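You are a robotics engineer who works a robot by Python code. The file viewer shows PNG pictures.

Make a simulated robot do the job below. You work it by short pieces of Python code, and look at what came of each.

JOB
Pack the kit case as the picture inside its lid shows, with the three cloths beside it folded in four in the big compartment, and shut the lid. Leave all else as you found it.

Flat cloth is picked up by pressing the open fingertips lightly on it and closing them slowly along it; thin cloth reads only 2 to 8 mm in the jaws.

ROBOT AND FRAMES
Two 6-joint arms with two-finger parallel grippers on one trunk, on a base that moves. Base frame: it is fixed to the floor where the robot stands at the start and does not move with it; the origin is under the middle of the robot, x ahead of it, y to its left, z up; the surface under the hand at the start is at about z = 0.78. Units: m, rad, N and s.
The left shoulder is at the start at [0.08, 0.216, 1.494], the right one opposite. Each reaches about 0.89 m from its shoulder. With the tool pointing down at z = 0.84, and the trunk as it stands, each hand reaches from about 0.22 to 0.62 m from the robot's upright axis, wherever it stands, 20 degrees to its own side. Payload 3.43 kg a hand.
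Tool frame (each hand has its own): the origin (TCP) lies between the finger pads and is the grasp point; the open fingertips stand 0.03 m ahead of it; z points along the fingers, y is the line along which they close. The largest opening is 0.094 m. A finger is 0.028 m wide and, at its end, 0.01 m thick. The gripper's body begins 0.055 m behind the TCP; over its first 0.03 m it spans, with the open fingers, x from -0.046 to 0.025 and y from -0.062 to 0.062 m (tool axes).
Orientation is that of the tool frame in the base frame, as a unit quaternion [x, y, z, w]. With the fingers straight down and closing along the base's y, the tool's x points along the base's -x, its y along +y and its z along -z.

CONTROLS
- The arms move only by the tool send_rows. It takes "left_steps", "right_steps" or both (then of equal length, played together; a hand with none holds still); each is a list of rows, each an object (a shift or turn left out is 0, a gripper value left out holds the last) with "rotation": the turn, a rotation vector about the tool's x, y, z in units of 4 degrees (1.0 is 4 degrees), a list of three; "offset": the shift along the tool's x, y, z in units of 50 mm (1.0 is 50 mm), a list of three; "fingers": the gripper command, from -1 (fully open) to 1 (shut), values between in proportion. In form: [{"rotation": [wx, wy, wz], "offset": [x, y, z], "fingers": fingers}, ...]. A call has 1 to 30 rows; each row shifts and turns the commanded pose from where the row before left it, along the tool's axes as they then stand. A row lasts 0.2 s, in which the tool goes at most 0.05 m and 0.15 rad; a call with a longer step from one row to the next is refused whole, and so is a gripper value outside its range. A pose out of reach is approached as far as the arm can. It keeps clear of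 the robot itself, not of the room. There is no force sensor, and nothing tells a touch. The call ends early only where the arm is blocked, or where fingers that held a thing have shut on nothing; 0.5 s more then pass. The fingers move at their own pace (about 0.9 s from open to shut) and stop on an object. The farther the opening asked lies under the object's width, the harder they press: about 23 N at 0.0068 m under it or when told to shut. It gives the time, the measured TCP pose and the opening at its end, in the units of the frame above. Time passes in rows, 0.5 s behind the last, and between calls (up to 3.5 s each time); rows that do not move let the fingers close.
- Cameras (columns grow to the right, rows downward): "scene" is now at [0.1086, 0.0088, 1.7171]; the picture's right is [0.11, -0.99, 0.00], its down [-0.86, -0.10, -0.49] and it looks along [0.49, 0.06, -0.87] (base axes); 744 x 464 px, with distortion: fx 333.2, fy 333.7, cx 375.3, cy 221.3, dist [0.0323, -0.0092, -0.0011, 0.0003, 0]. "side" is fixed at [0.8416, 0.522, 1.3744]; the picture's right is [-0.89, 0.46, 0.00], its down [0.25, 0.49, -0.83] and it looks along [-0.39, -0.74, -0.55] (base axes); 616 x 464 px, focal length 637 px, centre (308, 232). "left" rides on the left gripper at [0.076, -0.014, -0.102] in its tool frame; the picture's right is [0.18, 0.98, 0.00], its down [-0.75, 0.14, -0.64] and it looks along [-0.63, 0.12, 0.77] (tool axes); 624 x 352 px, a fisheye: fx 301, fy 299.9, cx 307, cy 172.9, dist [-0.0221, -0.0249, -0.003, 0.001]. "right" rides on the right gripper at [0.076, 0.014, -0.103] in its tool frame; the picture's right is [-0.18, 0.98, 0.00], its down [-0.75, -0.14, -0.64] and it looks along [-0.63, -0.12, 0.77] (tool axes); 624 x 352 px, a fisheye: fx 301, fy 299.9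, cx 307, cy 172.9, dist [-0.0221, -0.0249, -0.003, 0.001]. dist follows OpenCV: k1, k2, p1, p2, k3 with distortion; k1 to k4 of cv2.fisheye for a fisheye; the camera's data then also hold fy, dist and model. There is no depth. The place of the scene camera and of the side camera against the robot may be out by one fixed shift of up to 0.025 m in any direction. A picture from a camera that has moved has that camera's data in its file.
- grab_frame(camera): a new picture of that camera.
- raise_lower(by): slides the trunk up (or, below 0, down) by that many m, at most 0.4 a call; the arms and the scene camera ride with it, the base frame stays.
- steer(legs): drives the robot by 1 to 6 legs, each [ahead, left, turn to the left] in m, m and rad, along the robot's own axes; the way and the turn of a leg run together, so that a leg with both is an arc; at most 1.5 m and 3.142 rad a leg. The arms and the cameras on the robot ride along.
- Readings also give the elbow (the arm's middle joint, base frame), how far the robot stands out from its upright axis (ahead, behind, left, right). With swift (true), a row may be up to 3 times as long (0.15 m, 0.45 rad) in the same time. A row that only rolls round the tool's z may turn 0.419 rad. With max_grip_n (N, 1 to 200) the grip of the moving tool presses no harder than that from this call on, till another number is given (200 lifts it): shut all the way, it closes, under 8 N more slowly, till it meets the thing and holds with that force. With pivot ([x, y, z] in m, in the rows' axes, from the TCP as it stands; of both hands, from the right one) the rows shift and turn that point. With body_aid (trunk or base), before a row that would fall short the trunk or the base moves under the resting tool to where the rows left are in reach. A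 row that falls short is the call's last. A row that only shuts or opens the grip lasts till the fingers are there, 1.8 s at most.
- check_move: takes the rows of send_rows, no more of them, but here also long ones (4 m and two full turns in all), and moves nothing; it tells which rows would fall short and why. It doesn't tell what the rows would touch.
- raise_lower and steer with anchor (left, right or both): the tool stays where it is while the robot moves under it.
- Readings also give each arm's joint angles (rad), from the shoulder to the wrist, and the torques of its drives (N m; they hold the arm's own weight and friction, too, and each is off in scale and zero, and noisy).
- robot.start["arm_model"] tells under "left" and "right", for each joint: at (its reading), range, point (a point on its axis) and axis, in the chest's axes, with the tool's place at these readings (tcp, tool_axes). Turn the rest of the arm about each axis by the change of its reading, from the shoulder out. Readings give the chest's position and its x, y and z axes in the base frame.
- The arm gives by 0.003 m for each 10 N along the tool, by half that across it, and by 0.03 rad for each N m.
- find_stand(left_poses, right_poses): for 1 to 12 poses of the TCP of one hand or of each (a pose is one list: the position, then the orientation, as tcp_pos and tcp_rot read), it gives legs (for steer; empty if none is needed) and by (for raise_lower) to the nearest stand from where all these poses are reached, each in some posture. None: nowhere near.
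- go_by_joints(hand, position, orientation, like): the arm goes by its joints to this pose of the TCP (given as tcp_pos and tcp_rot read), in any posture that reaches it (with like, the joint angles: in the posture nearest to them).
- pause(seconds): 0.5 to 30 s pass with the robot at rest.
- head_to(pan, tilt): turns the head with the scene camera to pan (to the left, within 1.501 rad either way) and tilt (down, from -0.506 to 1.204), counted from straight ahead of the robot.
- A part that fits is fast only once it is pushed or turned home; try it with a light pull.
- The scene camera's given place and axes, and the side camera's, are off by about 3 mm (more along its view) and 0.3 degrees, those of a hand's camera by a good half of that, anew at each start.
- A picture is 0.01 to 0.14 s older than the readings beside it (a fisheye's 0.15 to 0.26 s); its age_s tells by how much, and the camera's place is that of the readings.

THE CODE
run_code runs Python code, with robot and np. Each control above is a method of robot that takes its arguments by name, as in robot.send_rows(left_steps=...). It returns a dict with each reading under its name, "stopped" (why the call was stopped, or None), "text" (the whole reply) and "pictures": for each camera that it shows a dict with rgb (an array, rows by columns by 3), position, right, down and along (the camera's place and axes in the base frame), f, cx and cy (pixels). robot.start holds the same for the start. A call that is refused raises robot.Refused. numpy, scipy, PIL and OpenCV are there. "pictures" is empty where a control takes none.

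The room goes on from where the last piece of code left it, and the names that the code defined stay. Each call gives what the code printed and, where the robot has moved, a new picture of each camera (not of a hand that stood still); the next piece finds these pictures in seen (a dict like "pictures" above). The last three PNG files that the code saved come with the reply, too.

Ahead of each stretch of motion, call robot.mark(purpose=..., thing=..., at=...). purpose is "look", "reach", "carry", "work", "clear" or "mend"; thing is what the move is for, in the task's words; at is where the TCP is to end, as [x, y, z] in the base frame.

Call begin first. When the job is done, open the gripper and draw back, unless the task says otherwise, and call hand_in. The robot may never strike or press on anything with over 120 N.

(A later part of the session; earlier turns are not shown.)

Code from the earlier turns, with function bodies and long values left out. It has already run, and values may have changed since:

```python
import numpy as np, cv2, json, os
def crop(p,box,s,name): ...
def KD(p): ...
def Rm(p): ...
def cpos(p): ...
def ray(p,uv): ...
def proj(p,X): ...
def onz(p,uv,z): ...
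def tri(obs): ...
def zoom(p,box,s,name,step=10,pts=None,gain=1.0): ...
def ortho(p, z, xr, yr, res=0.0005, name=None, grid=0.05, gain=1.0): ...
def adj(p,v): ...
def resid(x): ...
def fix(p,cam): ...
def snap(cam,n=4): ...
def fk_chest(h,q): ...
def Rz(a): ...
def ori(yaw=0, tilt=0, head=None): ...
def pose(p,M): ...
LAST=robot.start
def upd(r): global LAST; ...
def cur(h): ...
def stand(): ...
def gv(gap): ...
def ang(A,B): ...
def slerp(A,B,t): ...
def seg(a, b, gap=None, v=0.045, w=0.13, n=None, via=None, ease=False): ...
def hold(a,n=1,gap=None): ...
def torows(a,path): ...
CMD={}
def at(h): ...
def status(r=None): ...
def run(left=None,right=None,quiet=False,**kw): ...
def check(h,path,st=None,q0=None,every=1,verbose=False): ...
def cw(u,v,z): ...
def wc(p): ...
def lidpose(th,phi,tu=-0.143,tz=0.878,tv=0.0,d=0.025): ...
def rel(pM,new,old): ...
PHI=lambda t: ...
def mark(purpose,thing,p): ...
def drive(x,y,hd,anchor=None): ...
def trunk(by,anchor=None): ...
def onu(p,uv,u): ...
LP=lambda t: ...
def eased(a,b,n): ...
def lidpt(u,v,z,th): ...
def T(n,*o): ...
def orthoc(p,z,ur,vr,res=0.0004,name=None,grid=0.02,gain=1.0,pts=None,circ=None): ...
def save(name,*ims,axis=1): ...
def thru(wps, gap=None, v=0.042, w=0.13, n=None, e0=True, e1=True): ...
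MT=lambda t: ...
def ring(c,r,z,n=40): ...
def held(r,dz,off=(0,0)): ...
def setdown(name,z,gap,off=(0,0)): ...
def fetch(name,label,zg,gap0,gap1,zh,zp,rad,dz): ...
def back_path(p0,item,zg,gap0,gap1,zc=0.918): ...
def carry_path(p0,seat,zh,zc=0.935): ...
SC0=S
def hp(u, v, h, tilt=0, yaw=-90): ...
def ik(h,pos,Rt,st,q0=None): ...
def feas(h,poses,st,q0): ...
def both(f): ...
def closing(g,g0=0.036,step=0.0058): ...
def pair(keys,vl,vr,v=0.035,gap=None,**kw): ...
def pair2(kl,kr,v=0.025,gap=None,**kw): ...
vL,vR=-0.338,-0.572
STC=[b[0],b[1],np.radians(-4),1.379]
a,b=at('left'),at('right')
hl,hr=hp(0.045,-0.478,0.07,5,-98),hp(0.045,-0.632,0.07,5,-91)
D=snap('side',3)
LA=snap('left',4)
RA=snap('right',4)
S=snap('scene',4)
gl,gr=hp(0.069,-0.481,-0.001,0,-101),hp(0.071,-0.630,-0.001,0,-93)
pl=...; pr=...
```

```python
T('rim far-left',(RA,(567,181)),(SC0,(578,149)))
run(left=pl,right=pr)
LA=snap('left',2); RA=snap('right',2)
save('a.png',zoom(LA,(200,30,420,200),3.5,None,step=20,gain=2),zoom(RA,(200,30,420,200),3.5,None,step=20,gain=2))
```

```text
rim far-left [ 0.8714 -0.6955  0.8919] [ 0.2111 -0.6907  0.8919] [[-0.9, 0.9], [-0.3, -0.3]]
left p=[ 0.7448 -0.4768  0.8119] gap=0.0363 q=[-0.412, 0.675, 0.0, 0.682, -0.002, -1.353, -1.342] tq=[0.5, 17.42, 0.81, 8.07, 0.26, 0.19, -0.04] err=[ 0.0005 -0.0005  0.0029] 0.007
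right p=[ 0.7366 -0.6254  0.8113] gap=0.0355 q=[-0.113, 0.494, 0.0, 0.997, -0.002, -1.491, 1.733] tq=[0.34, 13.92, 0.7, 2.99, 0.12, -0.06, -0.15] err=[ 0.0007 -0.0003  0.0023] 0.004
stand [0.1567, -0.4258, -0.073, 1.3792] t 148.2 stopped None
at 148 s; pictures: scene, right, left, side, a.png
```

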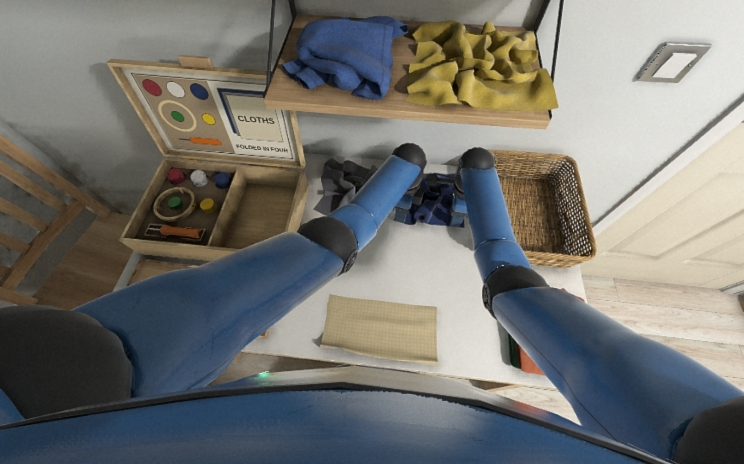

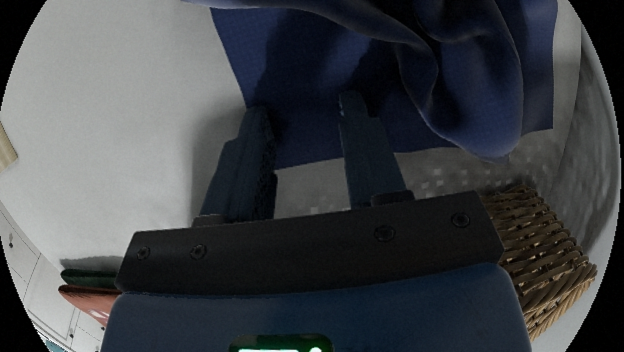

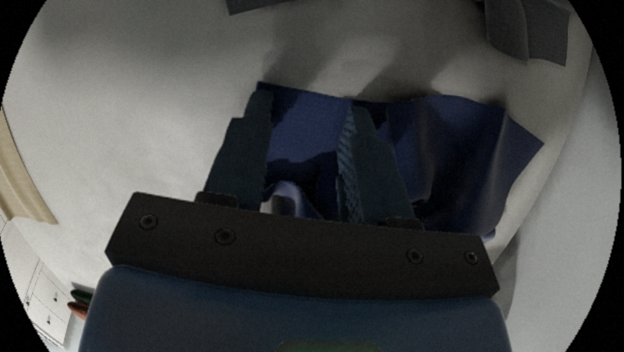

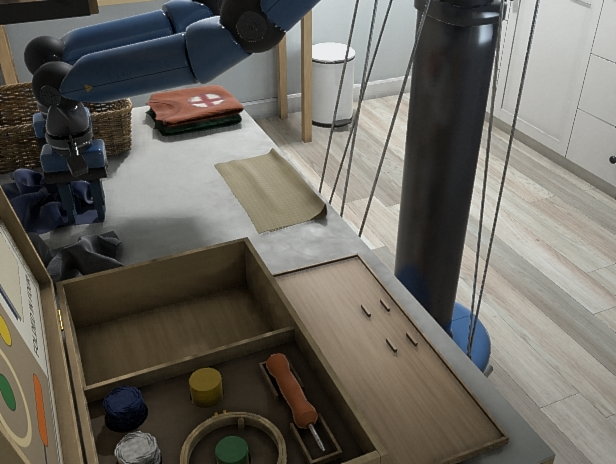

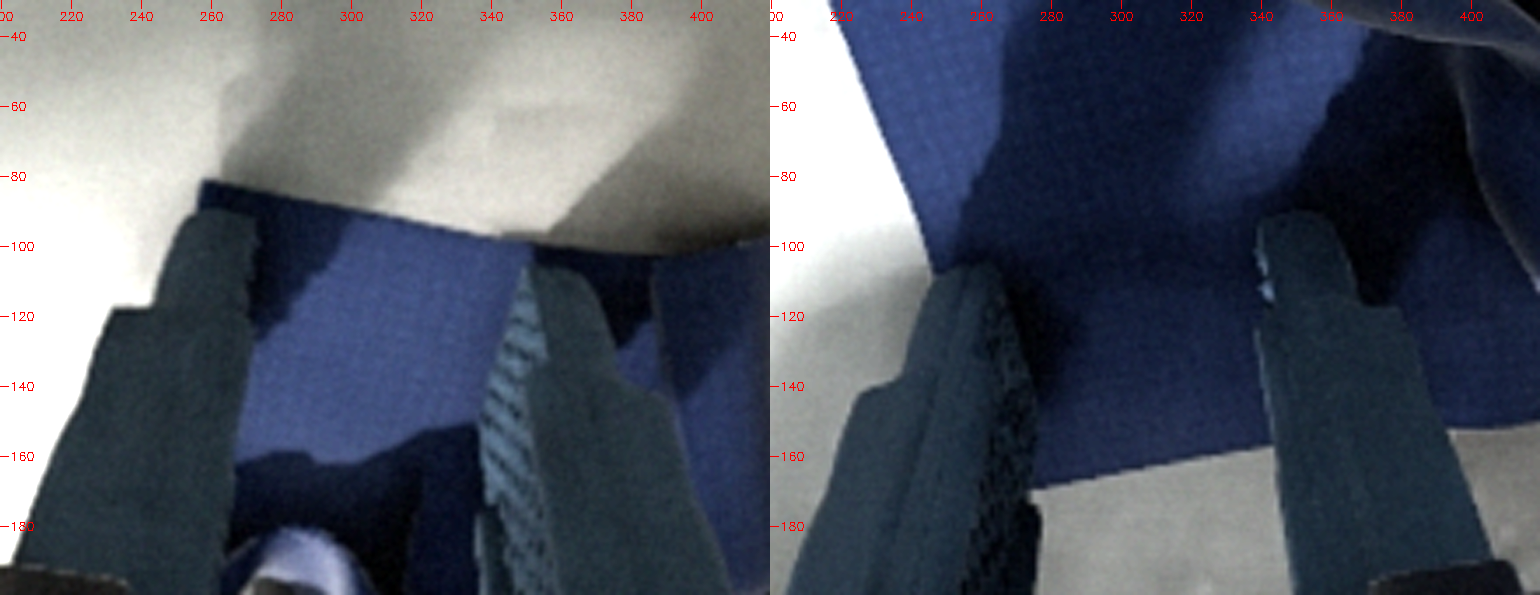

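```python
mark('work','pinch the near corners of the blue cloth',gl[0])
run(left=closing(gl),right=closing(gr))
assert min(LAST['left_finger_gap'],LAST['right_finger_gap'])>0.0012
vL,vR=-0.416,-0.630
pl,pr=pair2([(0.068,-0.465,0.045,8,-97),(0.068,-0.43,0.12,30,-92),(0.075,vL,0.19,47,-90),(0.08,vL,0.233,55,-90)],
            [(0.069,vR,0.045,8,-92),(0.068,vR,0.12,30,-90),(0.075,vR,0.19,47,-90),(0.08,vR,0.233,55,-90)],v=0.028,w=0.11)
check('left',pl); check('right',pr)
print(robot.check_move(left_steps=torows(at('left'),pl),right_steps=torows(at('right'),pr))['text'])
```

```text
left p=[ 0.7458 -0.4769  0.812 ] gap=0.0011 q=[-0.41, 0.677, 0.0, 0.681, 0.003, -1.354, -1.346] tq=[1.17, 16.57, 0.51, 6.95, 0.05, -0.06, -0.04] err=[ 0.0015 -0.0006  0.003 ] 0.005
right p=[ 0.737  -0.6253  0.8113] gap=0.0033 q=[-0.115, 0.494, 0.0, 1.0, -0.002, -1.492, 1.735] tq=[0.69, 13.71, 0.75, 2.81, 0.02, 0.12, -0.15] err=[ 0.0011 -0.0002  0.0023] 0.004
stand [0.1568, -0.4258, -0.073, 1.379] t 155.6 stopped None
Traceback (most recent call last):
  File "code66", line 4, in <module>
    assert min(LAST['left_finger_gap'],LAST['right_finger_gap'])>0.0012
           ^^^^^^^^^^^^^^^^^^^^^^^^^^^^^^^^^^^^^^^^^^^^^^^^^^^^^^^^^^^^
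AssertionError
at 156 s; pictures: scene, right, left, side
```

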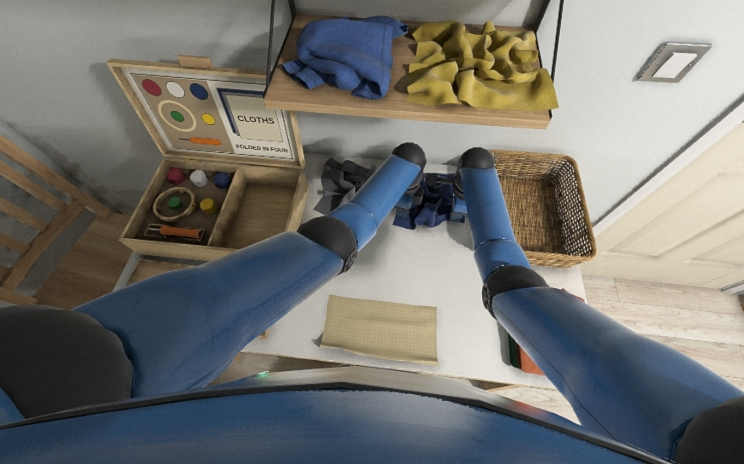

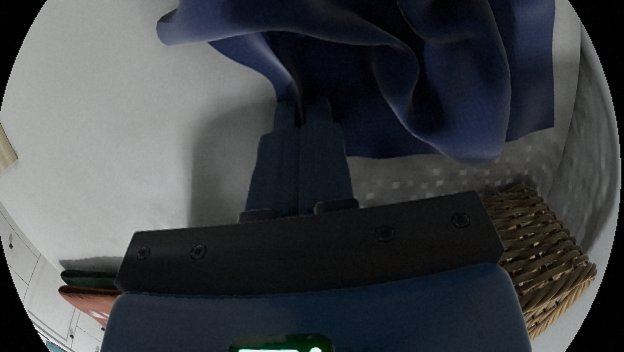

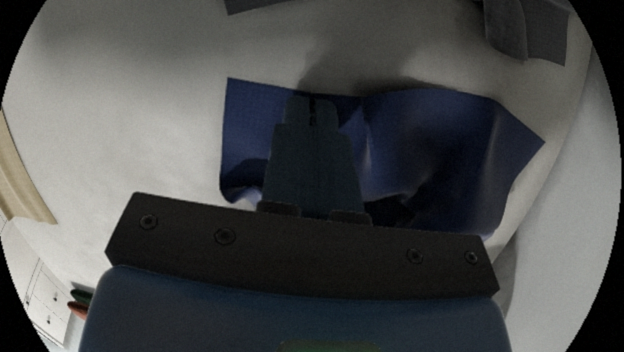

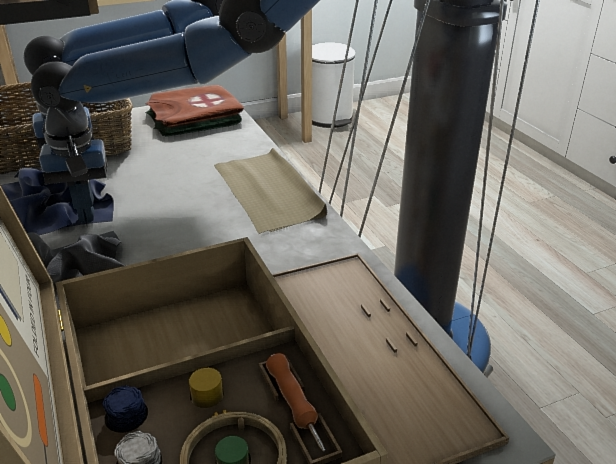

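```python
def lean(h):
    M=cur(h)[1]; y=M[:,1]; return y[2], M[:,0][2]
print('y-axis rise, x-axis rise',lean('left'),lean('right'))
LA=snap('left',4); RA=snap('right',4)
save('a.png',orthoc(LA,0.781,(0.0,0.15),(-0.54,-0.43),0.0002,grid=0.01,gain=2.2),zoom(RA,(220,30,420,180),5,None,step=20,gain=3))
```

```text
y-axis rise, x-axis rise (np.float64(0.0031700034421754545), np.float64(-0.002441543055210893)) (np.float64(0.004319516278140071), np.float64(-0.0011533368313219907))
at 156 s; pictures: a.png
```

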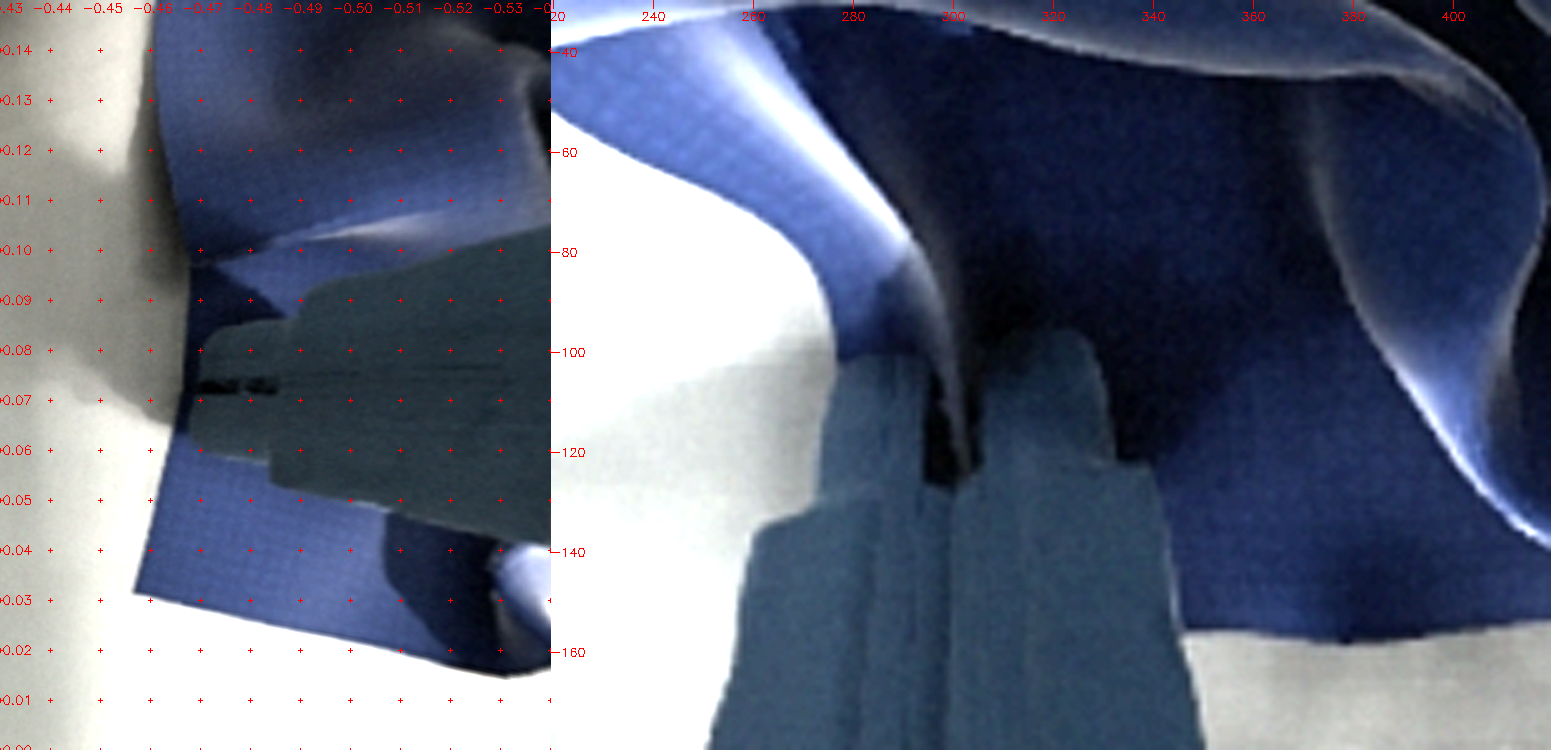

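```python
mark('mend','near left corner of the blue cloth',hp(0.059,-0.481,0)[0])
gl=hp(0.0595,-0.481,-0.001,0.3,-101)
up=hp(0.066,-0.481,0.009,0,-101); up2=hp(0.0595,-0.481,0.009,0.3,-101)
run(left=[(up[0],up[1],None),(up2[0],up2[1],0.036),(up2[0],up2[1],0.036)]+seg(up2,gl,n=2))
LA=snap('left',2); a=zoom(LA,(200,30,420,200),3.5,None,step=20,gain=2); print(lean('left'))
run(left=closing(gl))
LA=snap('left',2); save('a.png',a,zoom(LA,(200,30,420,200),3.5,None,step=20,gain=2))
```

```text
left p=[ 0.7354 -0.4762  0.8118] gap=0.0359 q=[-0.419, 0.625, 0.0, 0.775, 0.002, -1.393, -1.337] tq=[1.44, 18.82, 0.4, 8.74, 0.1, 0.49, -0.04] err=[ 0.0008 -0.0005  0.0028] 0.006
right p=[ 0.7369 -0.6252  0.8113] gap=0.0033 q=[-0.115, 0.494, 0.0, 0.998, -0.002, -1.491, 1.735] tq=[0.45, 14.23, 0.64, 2.65, 0.06, 0.07, -0.15] err=[ 0.001  -0.0001  0.0023] 0.004
stand [0.1568, -0.4258, -0.073, 1.3791] t 156.9 stopped None
(np.float64(0.007560680060957732), np.float64(-0.003298041487680874))
left p=[ 0.7359 -0.4763  0.8126] gap=0.0067 q=[-0.421, 0.627, 0.0, 0.775, -0.007, -1.395, -1.332] tq=[0.12, 16.97, 0.91, 7.59, 0.53, 0.42, -0.1] err=[ 0.0013 -0.0006  0.0036] 0.007
right p=[ 0.7369 -0.6252  0.8113] gap=0.0033 q=[-0.115, 0.494, 0.0, 0.998, -0.002, -1.491, 1.735] tq=[0.53, 13.75, 0.76, 2.86, 0.11, 0.07, -0.16] err=[ 0.001  -0.0001  0.0023] 0.004
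stand [0.1567, -0.4258, -0.073, 1.379] t 163.5 stopped None
at 164 s; pictures: scene, left, side, a.png
```

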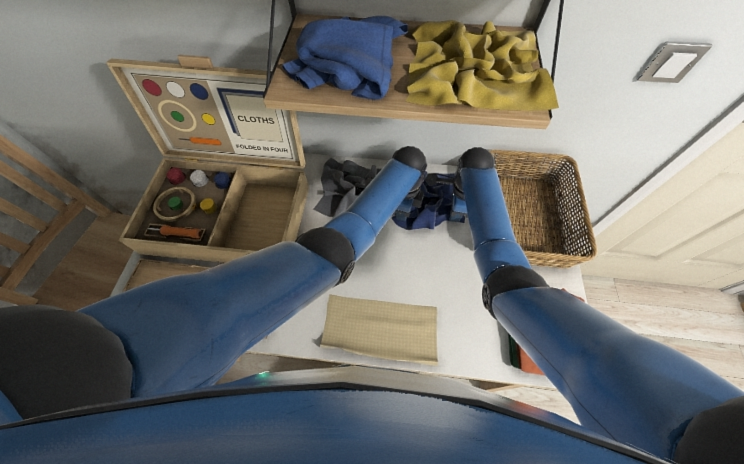

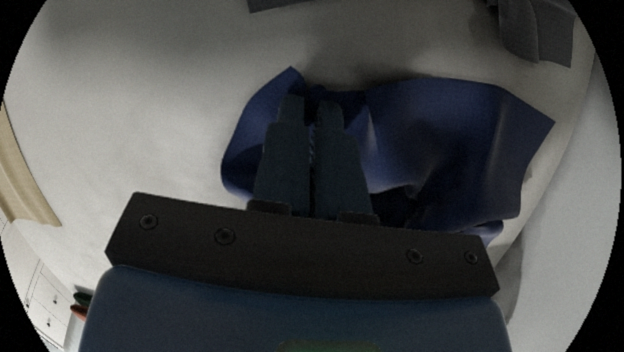

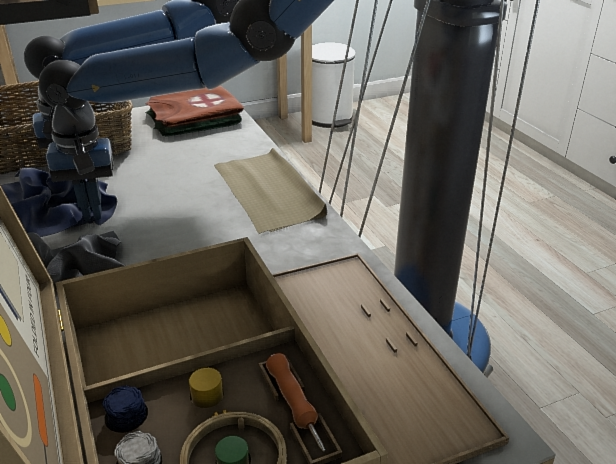

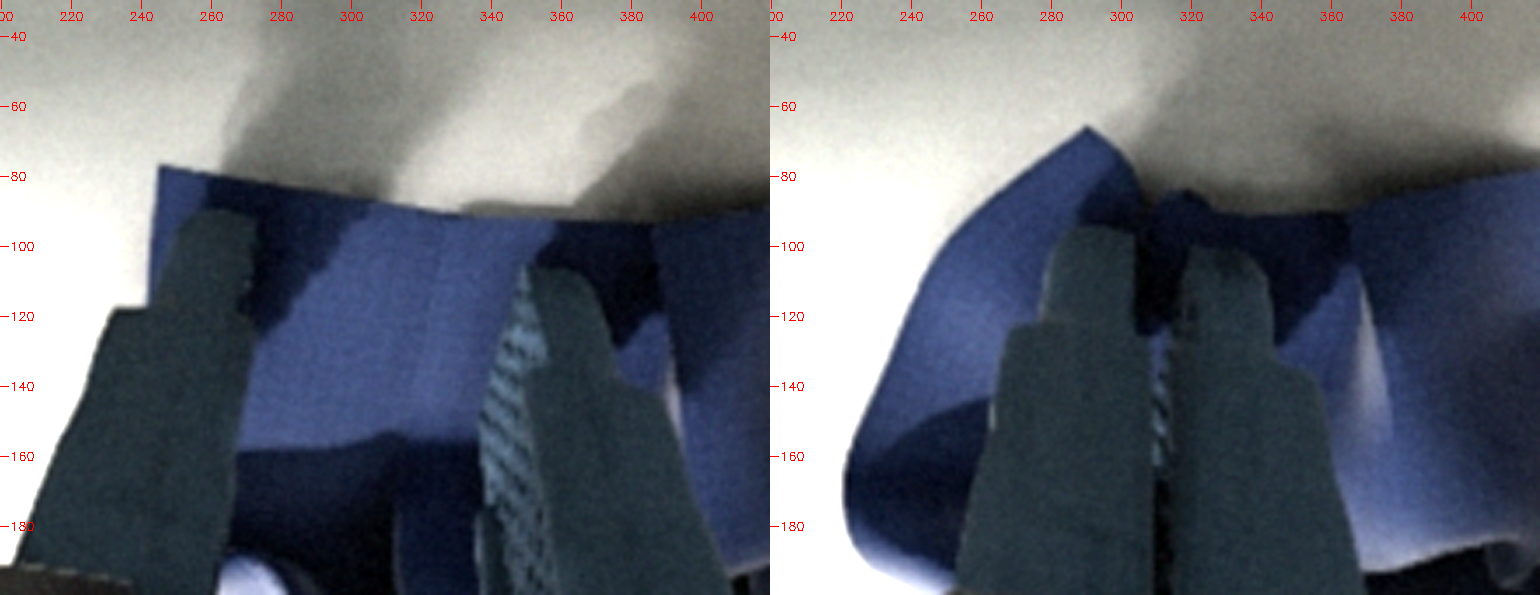

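```python
vL,vR=-0.428,-0.630
pl,pr=pair2([(0.062,-0.468,0.045,8,-97),(0.066,-0.44,0.12,30,-92),(0.075,vL,0.19,47,-90),(0.08,vL,0.236,55,-90)],
            [(0.069,vR,0.045,8,-92),(0.068,vR,0.12,30,-90),(0.075,vR,0.19,47,-90),(0.08,vR,0.236,55,-90)],v=0.028,w=0.11)
check('left',pl); check('right',pr)
txt=robot.check_move(left_steps=torows(at('left'),pl),right_steps=torows(at('right'),pr))['text']; print(txt)
assert 'every row' in txt
mark('work','spread the blue cloth',pl[-1][0])
run(left=pl,right=pr)
D=snap('side',3); S=snap('scene',3); LA=snap('left',2); RA=snap('right',2)
zoom(D,(0,20,220,280),4,'a.png',step=20,gain=1.8)
zoom(S,(340,90,540,260),5,'b.png',step=20,gain=1.4)
save('c.png',zoom(LA,(130,0,420,200),2.7,None,step=20,gain=2),zoom(RA,(130,0,420,200),2.7,None,step=20,gain=2))
```

```text
left rows 11 worst 0.0000 qmin [-0.48  0.11  0.    0.94 -0.42 -1.52 -1.31] qmax [-0.42  0.56  0.    1.99 -0.02 -1.22 -1.13] elbow zmin 1.02 max dq 0.21
right rows 11 worst 0.0000 qmin [-0.18  0.02  0.    1.14 -0.15 -1.56  1.71] qmax [-0.12  0.44  0.    2.1  -0.01 -1.17  1.73] elbow zmin 1.02 max dq 0.19
every row is in reach
left p=[ 0.7351 -0.4226  1.0326] gap=0.0019 q=[-0.478, 0.113, 0.0, 1.983, -0.415, -1.225, -1.129] tq=[0.12, 12.95, 0.57, 10.54, -0.28, 1.11, -0.07] err=[ 0.0007 -0.0001 -0.0006] 0.003
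right p=[ 0.7205 -0.6246  1.0325] gap=0.0022 q=[-0.173, 0.021, 0.0, 2.096, -0.147, -1.171, 1.728] tq=[0.46, 10.3, 0.79, 4.97, -0.25, 1.01, -0.12] err=[ 0.0002 -0.0006 -0.0007] 0.004
stand [0.1568, -0.4258, -0.073, 1.3789] t 166.2 stopped None
at 167 s; pictures: scene, right, left, side, a.png, b.png, c.png
```

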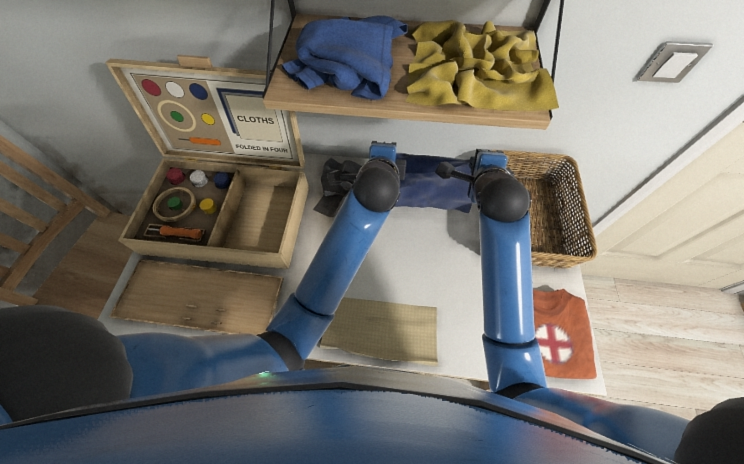

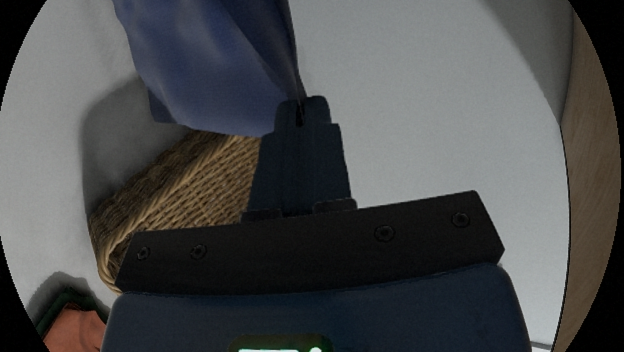

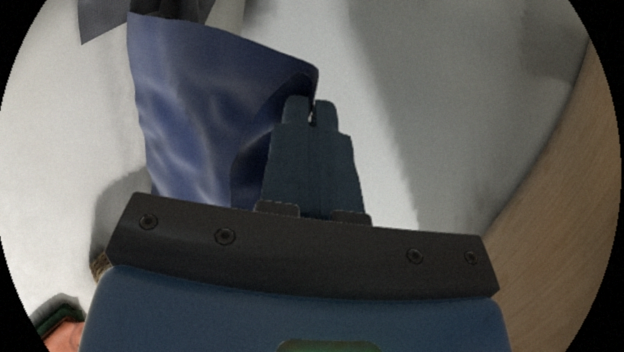

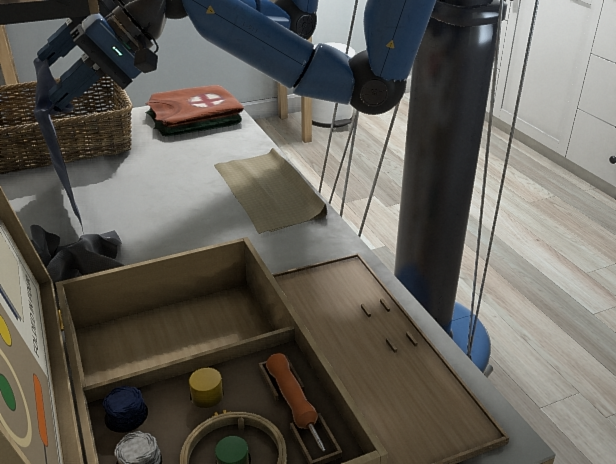

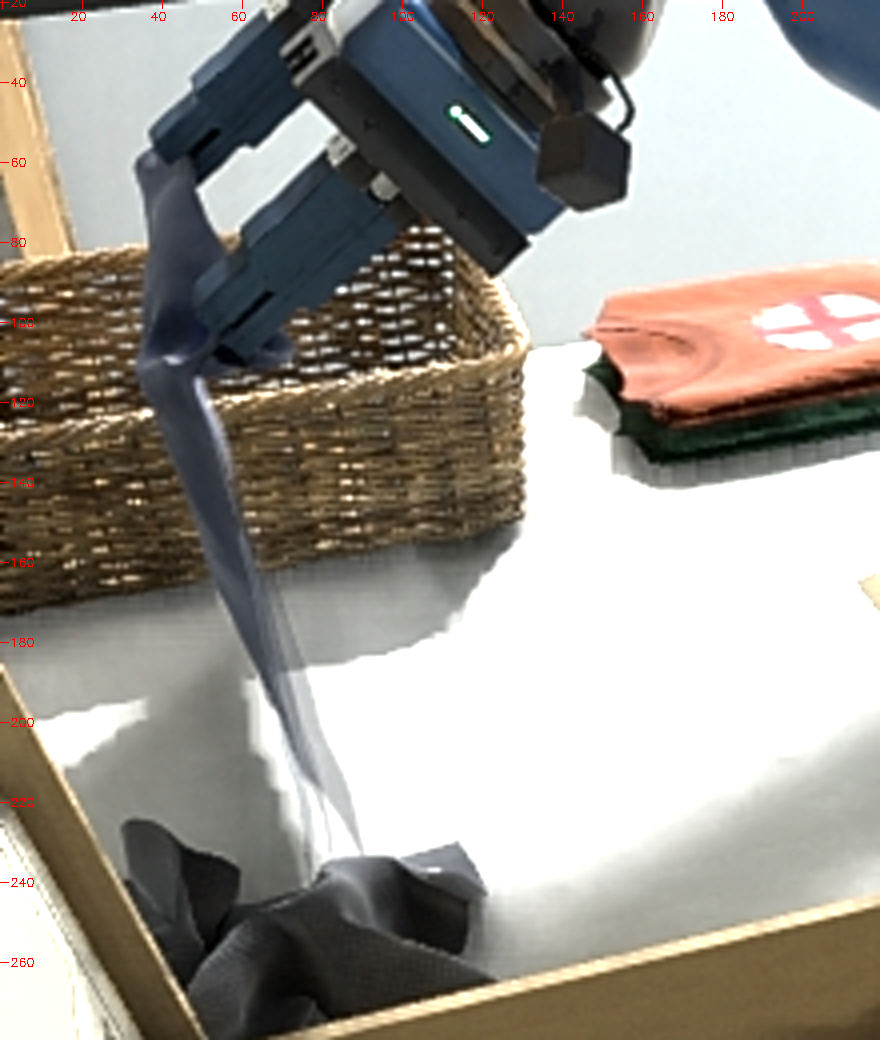

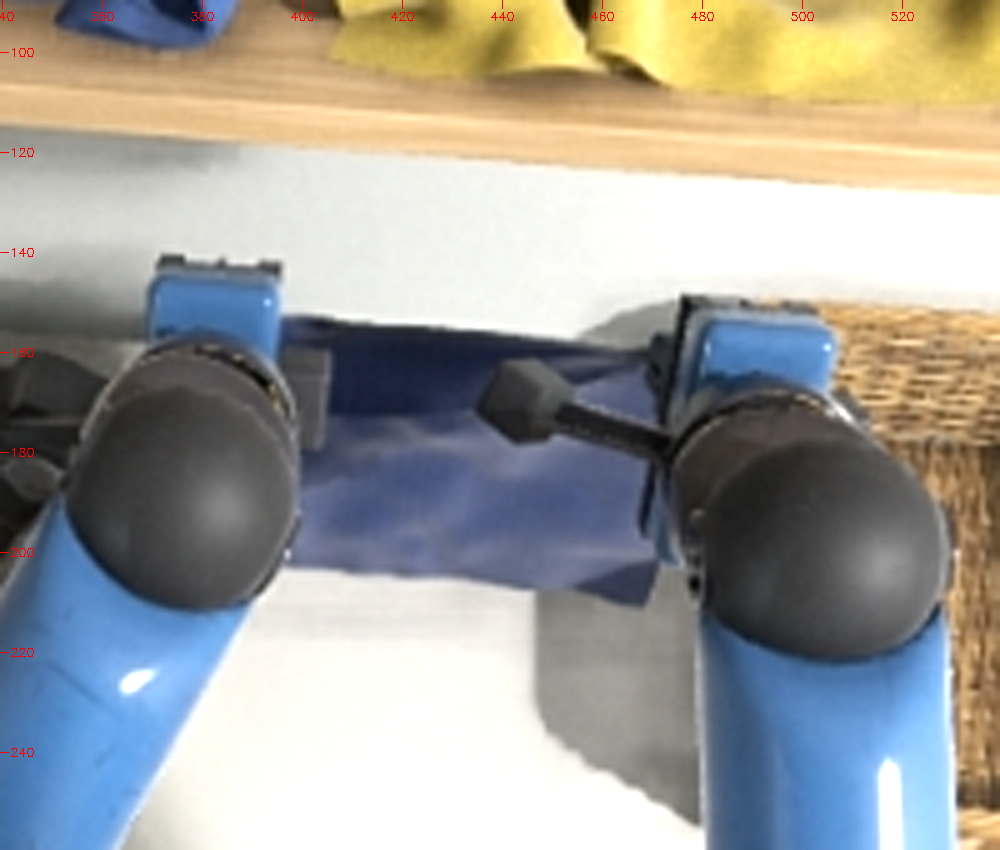

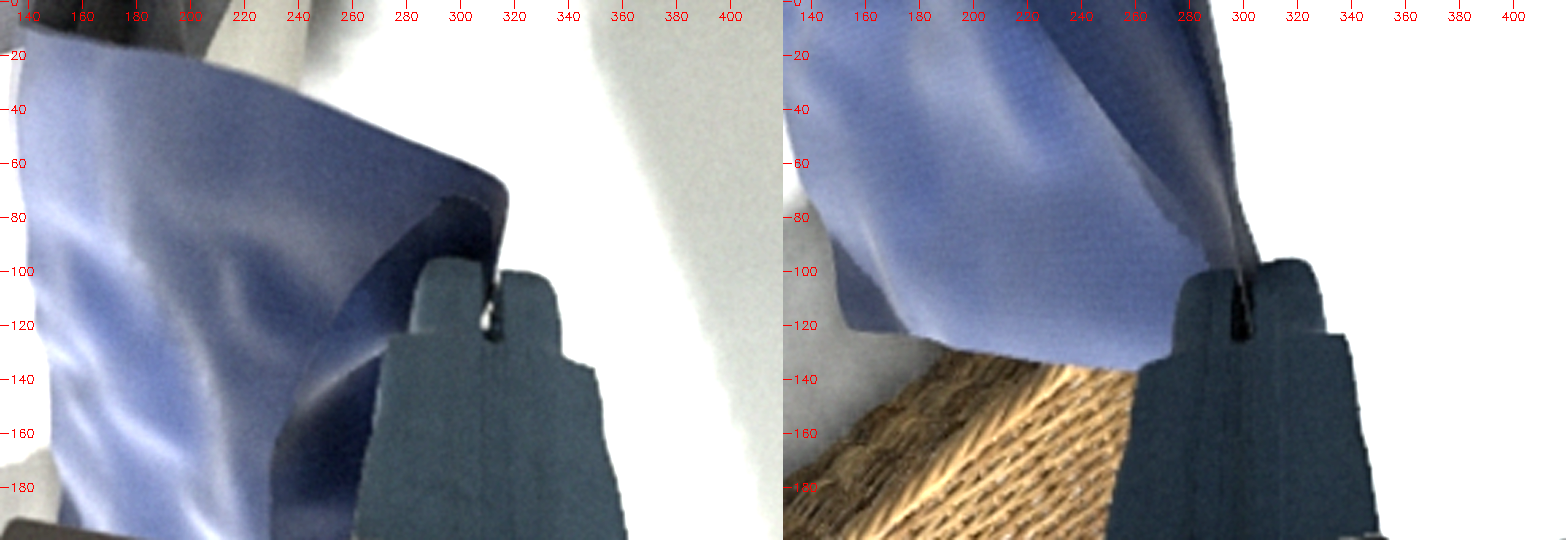

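```python
D=snap('side',1); S=snap('scene',1); LA=snap('left',1); RA=snap('right',1)
save('a.png',zoom(D,(20,80,140,260),5,None,step=20,gain=1.5),zoom(S,(380,135,490,225),10,None,step=10,gain=1.5))
save('b.png',zoom(LA,(100,0,340,200),3.2,None,step=20,gain=1.7),zoom(RA,(100,0,340,200),3.2,None,step=20,gain=1.7))
```

```text
at 168 s; pictures: a.png, b.png
```

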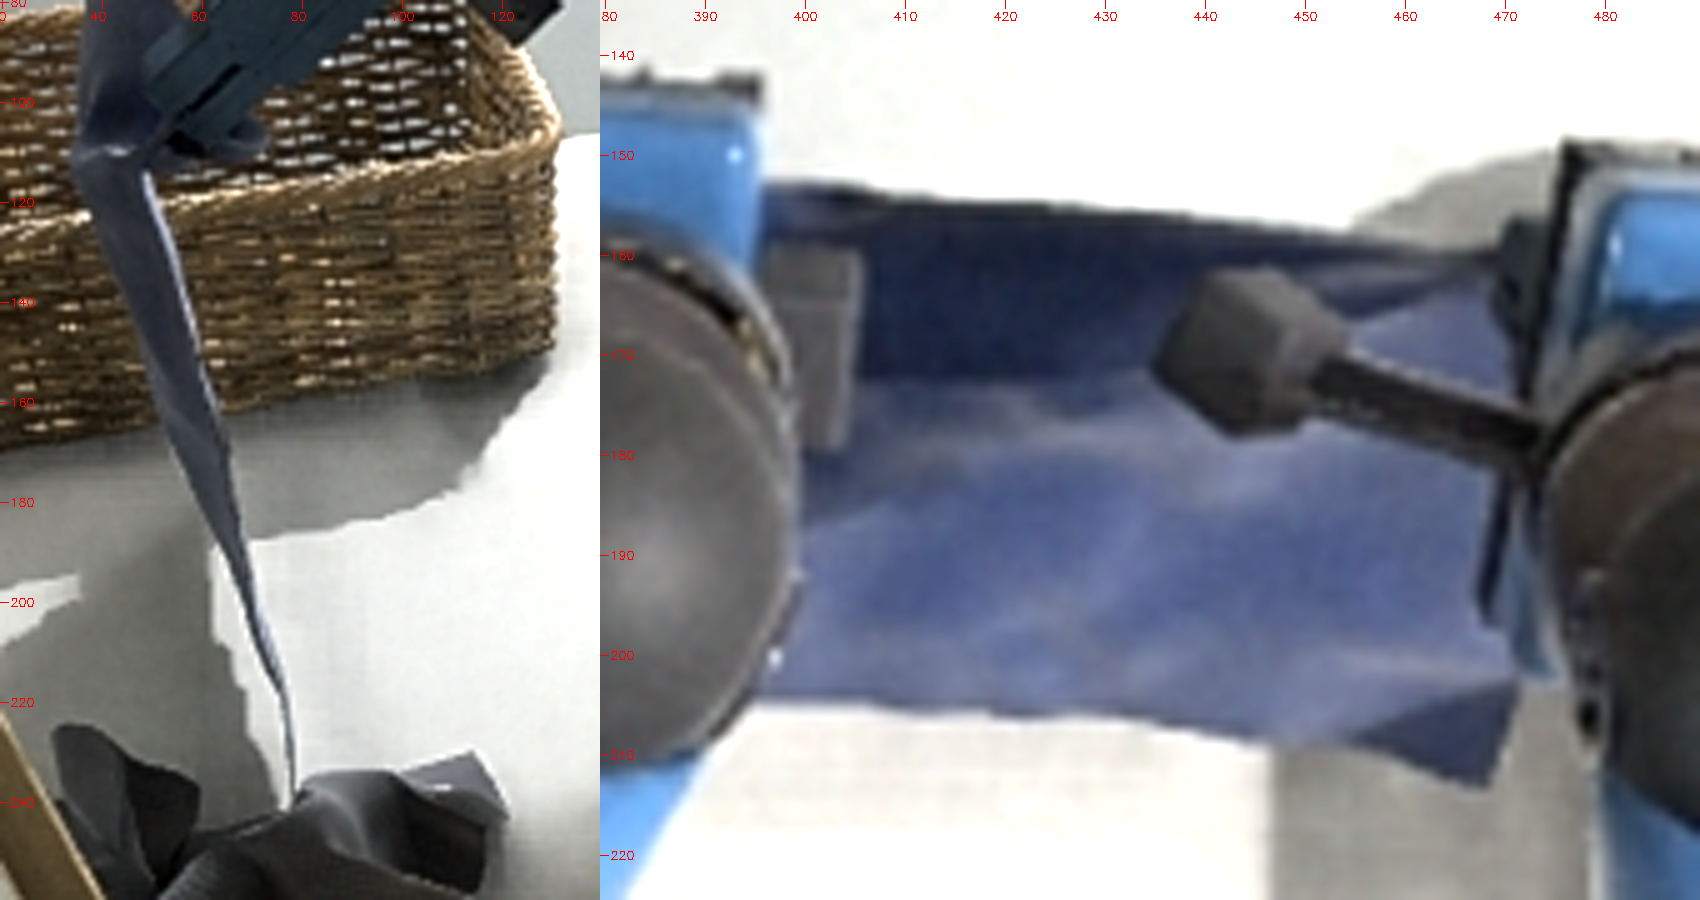

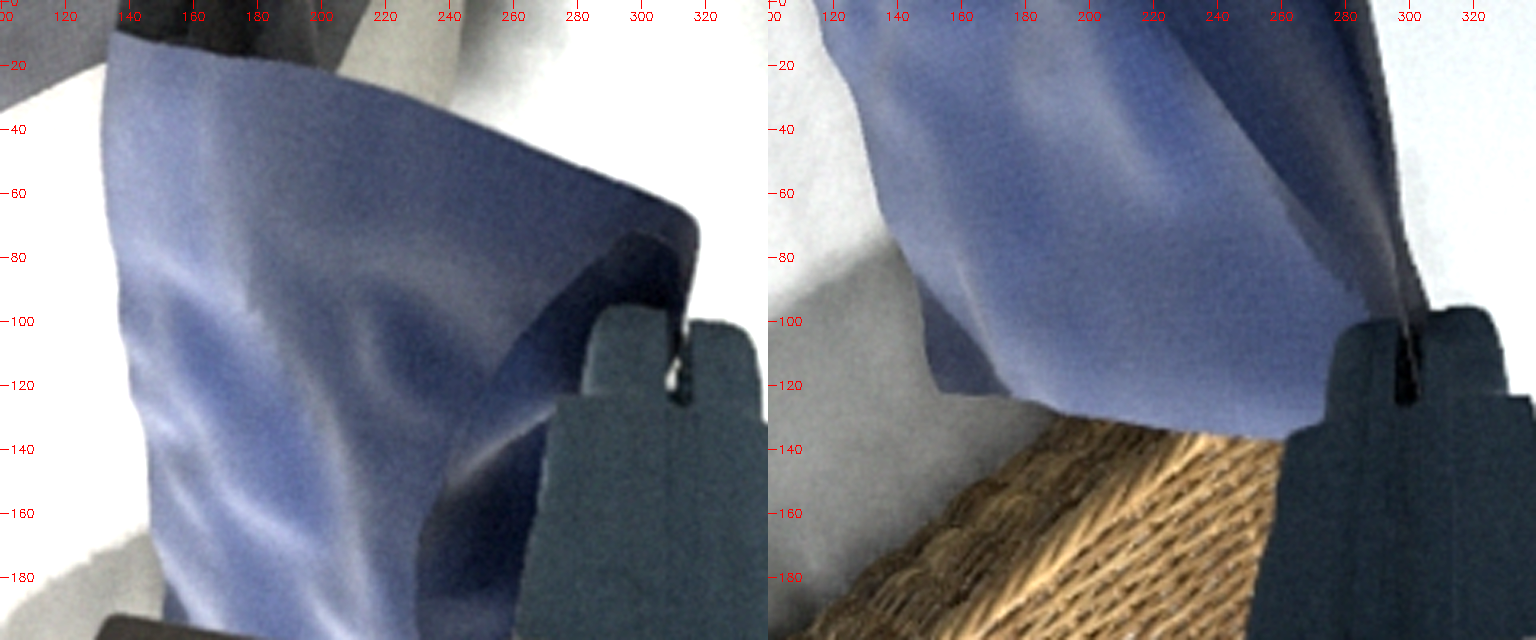

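```python
T('br',(S,(468.5,213)),(RA,(153,122)))
T('bl',(D,(77,241.5)),(LA,(134.5,9)))
T('flap corner',(D,(54,110)),(LA,(299,72)))
T('flap mid',(D,(72,106)),(LA,(231,165)))
```

```text
br [ 0.7442 -0.6616  0.7984] [ 0.0819 -0.6658  0.7984] [[0.3, -0.1], [-0.6, -0.5]]
bl [ 0.7729 -0.3997  0.789 ] [ 0.0922 -0.4026  0.789 ] [[0.2, 0.1], [0.4, 0.0]]
flap corner [ 0.7603 -0.4014  1.0073] [ 0.0797 -0.4051  1.0073] [[1.2, 1.6], [4.7, 2.8]]
flap mid [ 0.7301 -0.4533  0.9901] [ 0.0533 -0.459   0.9901] [[0.5, 0.7], [2.1, 1.1]]
at 168 s; pictures: none, as the robot has not moved
```

```python
vL2,vR2=vL-0.014,vR-0.014
ks=[(0.088,0.226,55),(0.066,0.207,51),(0.01,0.15,37),(-0.06,0.08,18),(-0.112,0.028,3),(-0.120,0.02,0)]
pl,pr=pair(ks,[vL-0.012]+[vL2]*5,[vR-0.012]+[vR2]*5,v=0.02,w=0.1)
check('left',pl); check('right',pr)
txt=robot.check_move(left_steps=torows(at('left'),pl),right_steps=torows(at('right'),pr))['text']; print(txt)
assert 'every row' in txt
mark('work','lay the blue cloth out flat',pl[-1][0])
run(left=pl,right=pr)
D=snap('side',3); S=snap('scene',3); LA=snap('left',2); RA=snap('right',2)
zoom(D,(50,130,270,280),5,'a.png',step=20,gain=1.8)
orthoc(S,0.781,(-0.2,0.16),(-0.74,-0.34),0.0005,'b.png',grid=0.02,gain=1.4)
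save('c.png',zoom(LA,(200,20,490,220),2.7,None,step=20,gain=2),zoom(RA,(200,0,490,200),2.7,None,step=20,gain=2))
```

```text
left rows 16 worst 0.0000 qmin [-0.54  0.02  0.    1.7  -0.43 -1.74 -1.11] qmax [-0.49  0.13  0.    1.95  0.   -1.21 -1.04] elbow zmin 1.02 max dq 0.05
right rows 16 worst 0.0000 qmin [-0.15 -0.11  0.    1.84 -0.13 -1.75  1.7 ] qmax [-0.14  0.02  0.    2.09 -0.   -1.14  1.71] elbow zmin 1.01 max dq 0.05
every row is in reach
left p=[ 0.5593 -0.425   0.8301] gap=0.0019 q=[-0.522, 0.042, 0.0, 1.698, 0.002, -1.737, -1.042] tq=[0.31, 11.06, 0.96, 10.31, 0.11, 0.13, -0.13] err=[ 0.0008 -0.0007  0.0001] 0.004
right p=[ 0.5447 -0.626   0.8294] gap=0.0022 q=[-0.136, -0.084, 0.0, 1.833, 0.0, -1.751, 1.705] tq=[0.12, 6.85, 0.8, 4.69, -0.08, -0.03, -0.12] err=[ 0.0003 -0.0002 -0.0006] 0.005
stand [0.1568, -0.4258, -0.073, 1.379] t 171.7 stopped None
at 172 s; pictures: scene, right, left, side, a.png, b.png, c.png
```

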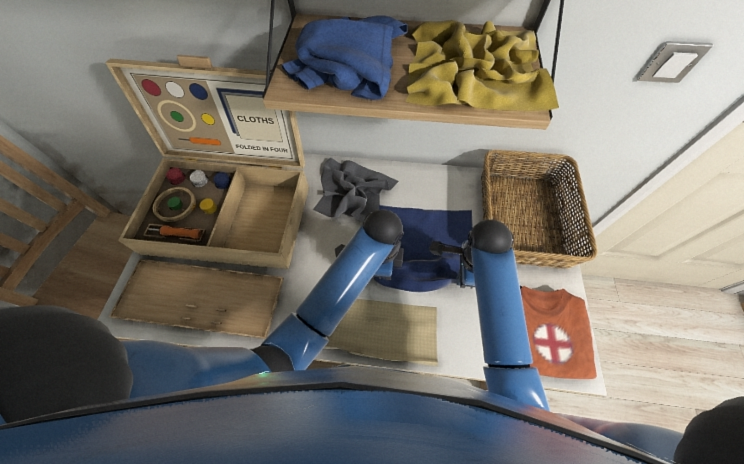

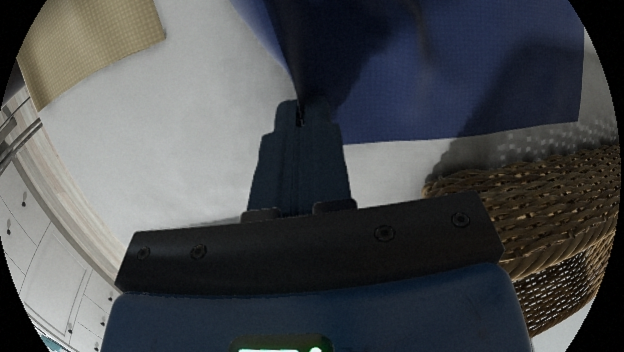

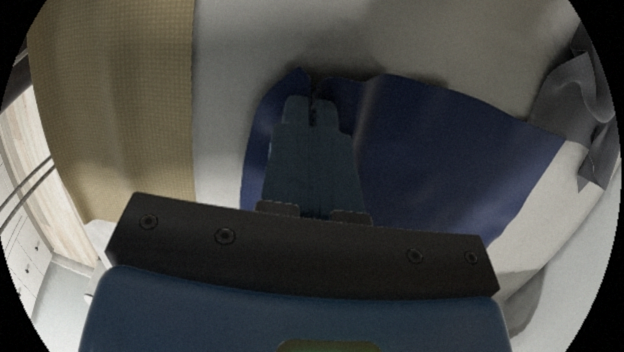

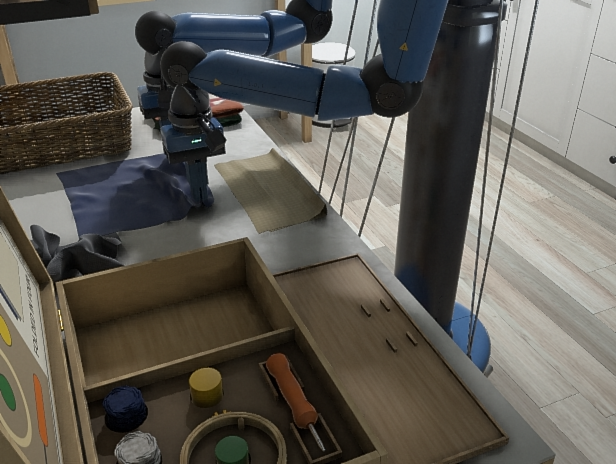

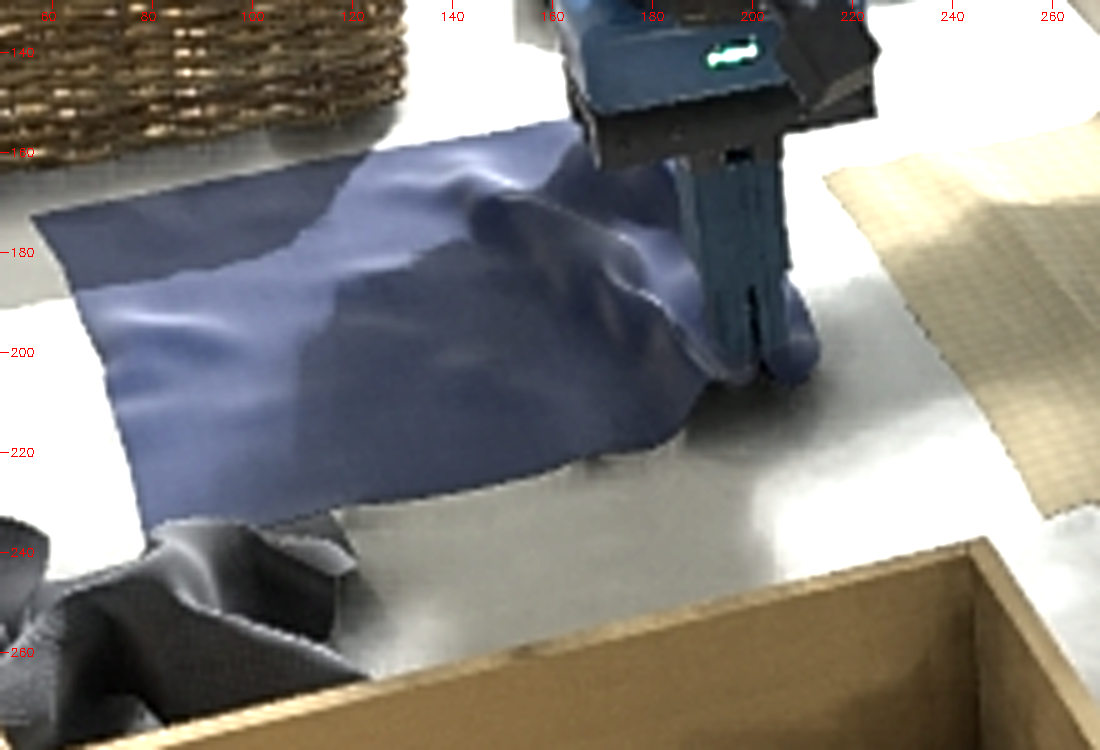

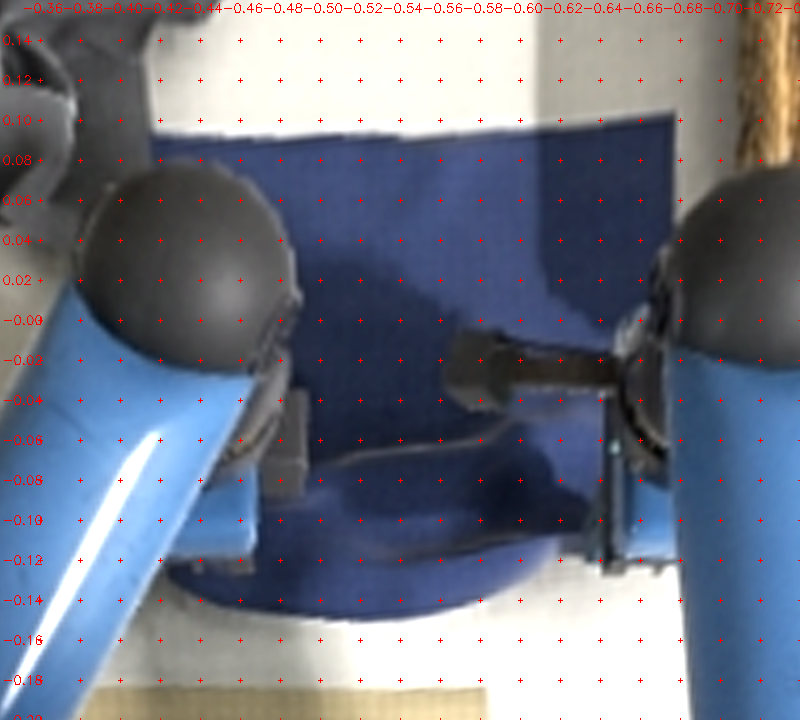

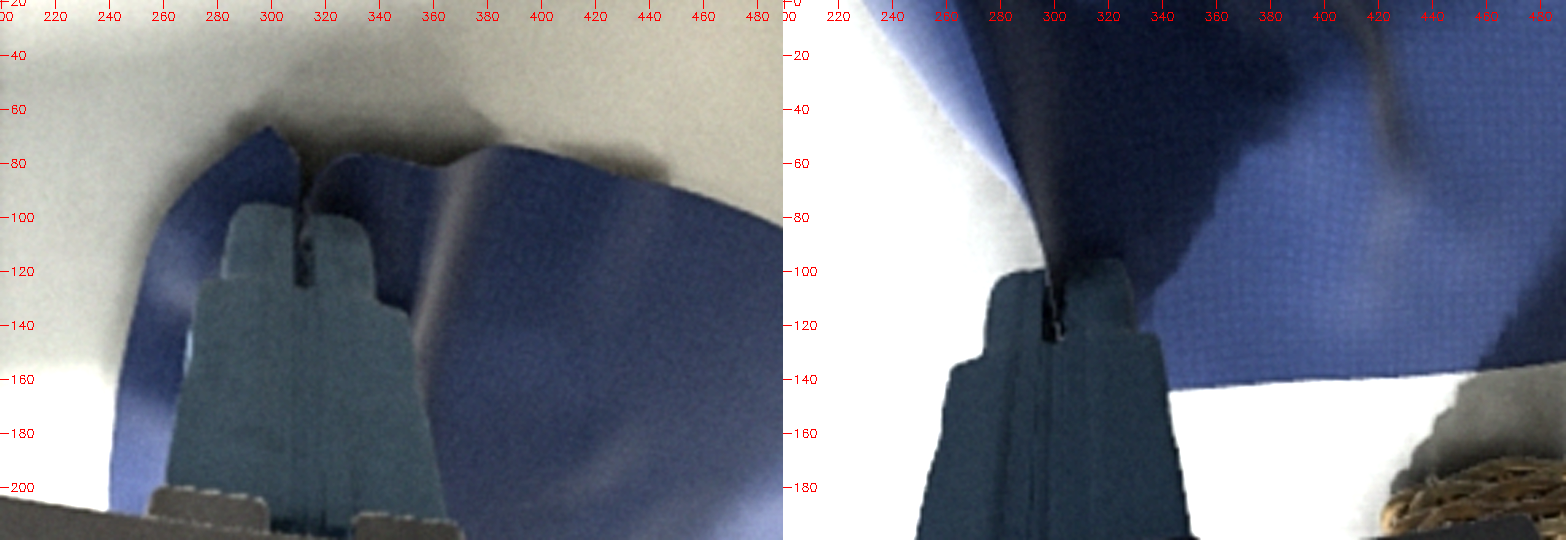

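```python
def unpinch(u0,v0,dv,du_pull,gap=0.04):
    # land with a short stroke away, pull taut, then open so that the far finger stays and the near one strokes the edge out
    p=[hp(u0+0.002,v0,0.012)+(None,),hp(u0+0.006,v0,0.005)+(None,),hp(u0+0.008,v0,0.0)+(None,),hp(u0+0.008-0.5*du_pull,v0+0.5*dv,0.0)+(None,),hp(u0+0.008-du_pull,v0+dv,0.0)+(None,)]
    u1=u0+0.008-du_pull
    for g in (0.014,0.023,0.032,gap): p.append(hp(u1-(g-0.002)/2,v0+dv,0.0)+(g,))
    u2=u1-(gap-0.002)/2
    p+=[hp(u2,v0+dv,0.0)+(None,),hp(u2,v0+dv,0.012)+(None,),hp(u2+0.01,v0+dv,0.04)+(None,)]
    return p
pl=unpinch(-0.120,vL2,0.010,0.014); pr=unpinch(-0.120,vR2,0.0,0.008)
mark('work','smooth out the edge of the blue cloth',pl[-4][0])
run(left=pl,right=pr)
D=snap('side',3); S=snap('scene',3); LA=snap('left',2); RA=snap('right',2)
zoom(D,(50,130,270,280),5,'a.png',step=20,gain=1.8)
save('b.png',orthoc(S,0.781,(-0.2,0.12),(-0.72,-0.38),0.0006,grid=0.02,gain=1.4),orthoc(LA,0.781,(-0.2,0.12),(-0.68,-0.38),0.0006,grid=0.02,gain=1.6),orthoc(RA,0.781,(-0.2,0.12),(-0.72,-0.5),0.0006,grid=0.02,gain=1.6))
```

```text
left p=[ 0.5447 -0.4137  0.8502] gap=0.0400 q=[-0.518, -0.002, 0.0, 1.812, 0.003, -1.813, -1.045] tq=[0.85, 11.21, 0.92, 9.83, 0.09, 0.23, -0.05] err=[ 0.0005 -0.0005  0.0002] 0.005
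right p=[ 0.5359 -0.6256  0.8494] gap=0.0400 q=[-0.14, -0.106, 0.0, 1.918, -0.002, -1.81, 1.709] tq=[0.51, 7.34, 0.75, 4.38, -0.03, 0.03, -0.15] err=[ 0.0005 -0.0005 -0.0006] 0.005
stand [0.1567, -0.4258, -0.073, 1.3789] t 174.5 stopped None
at 174 s; pictures: scene, right, left, side, a.png, b.png
```

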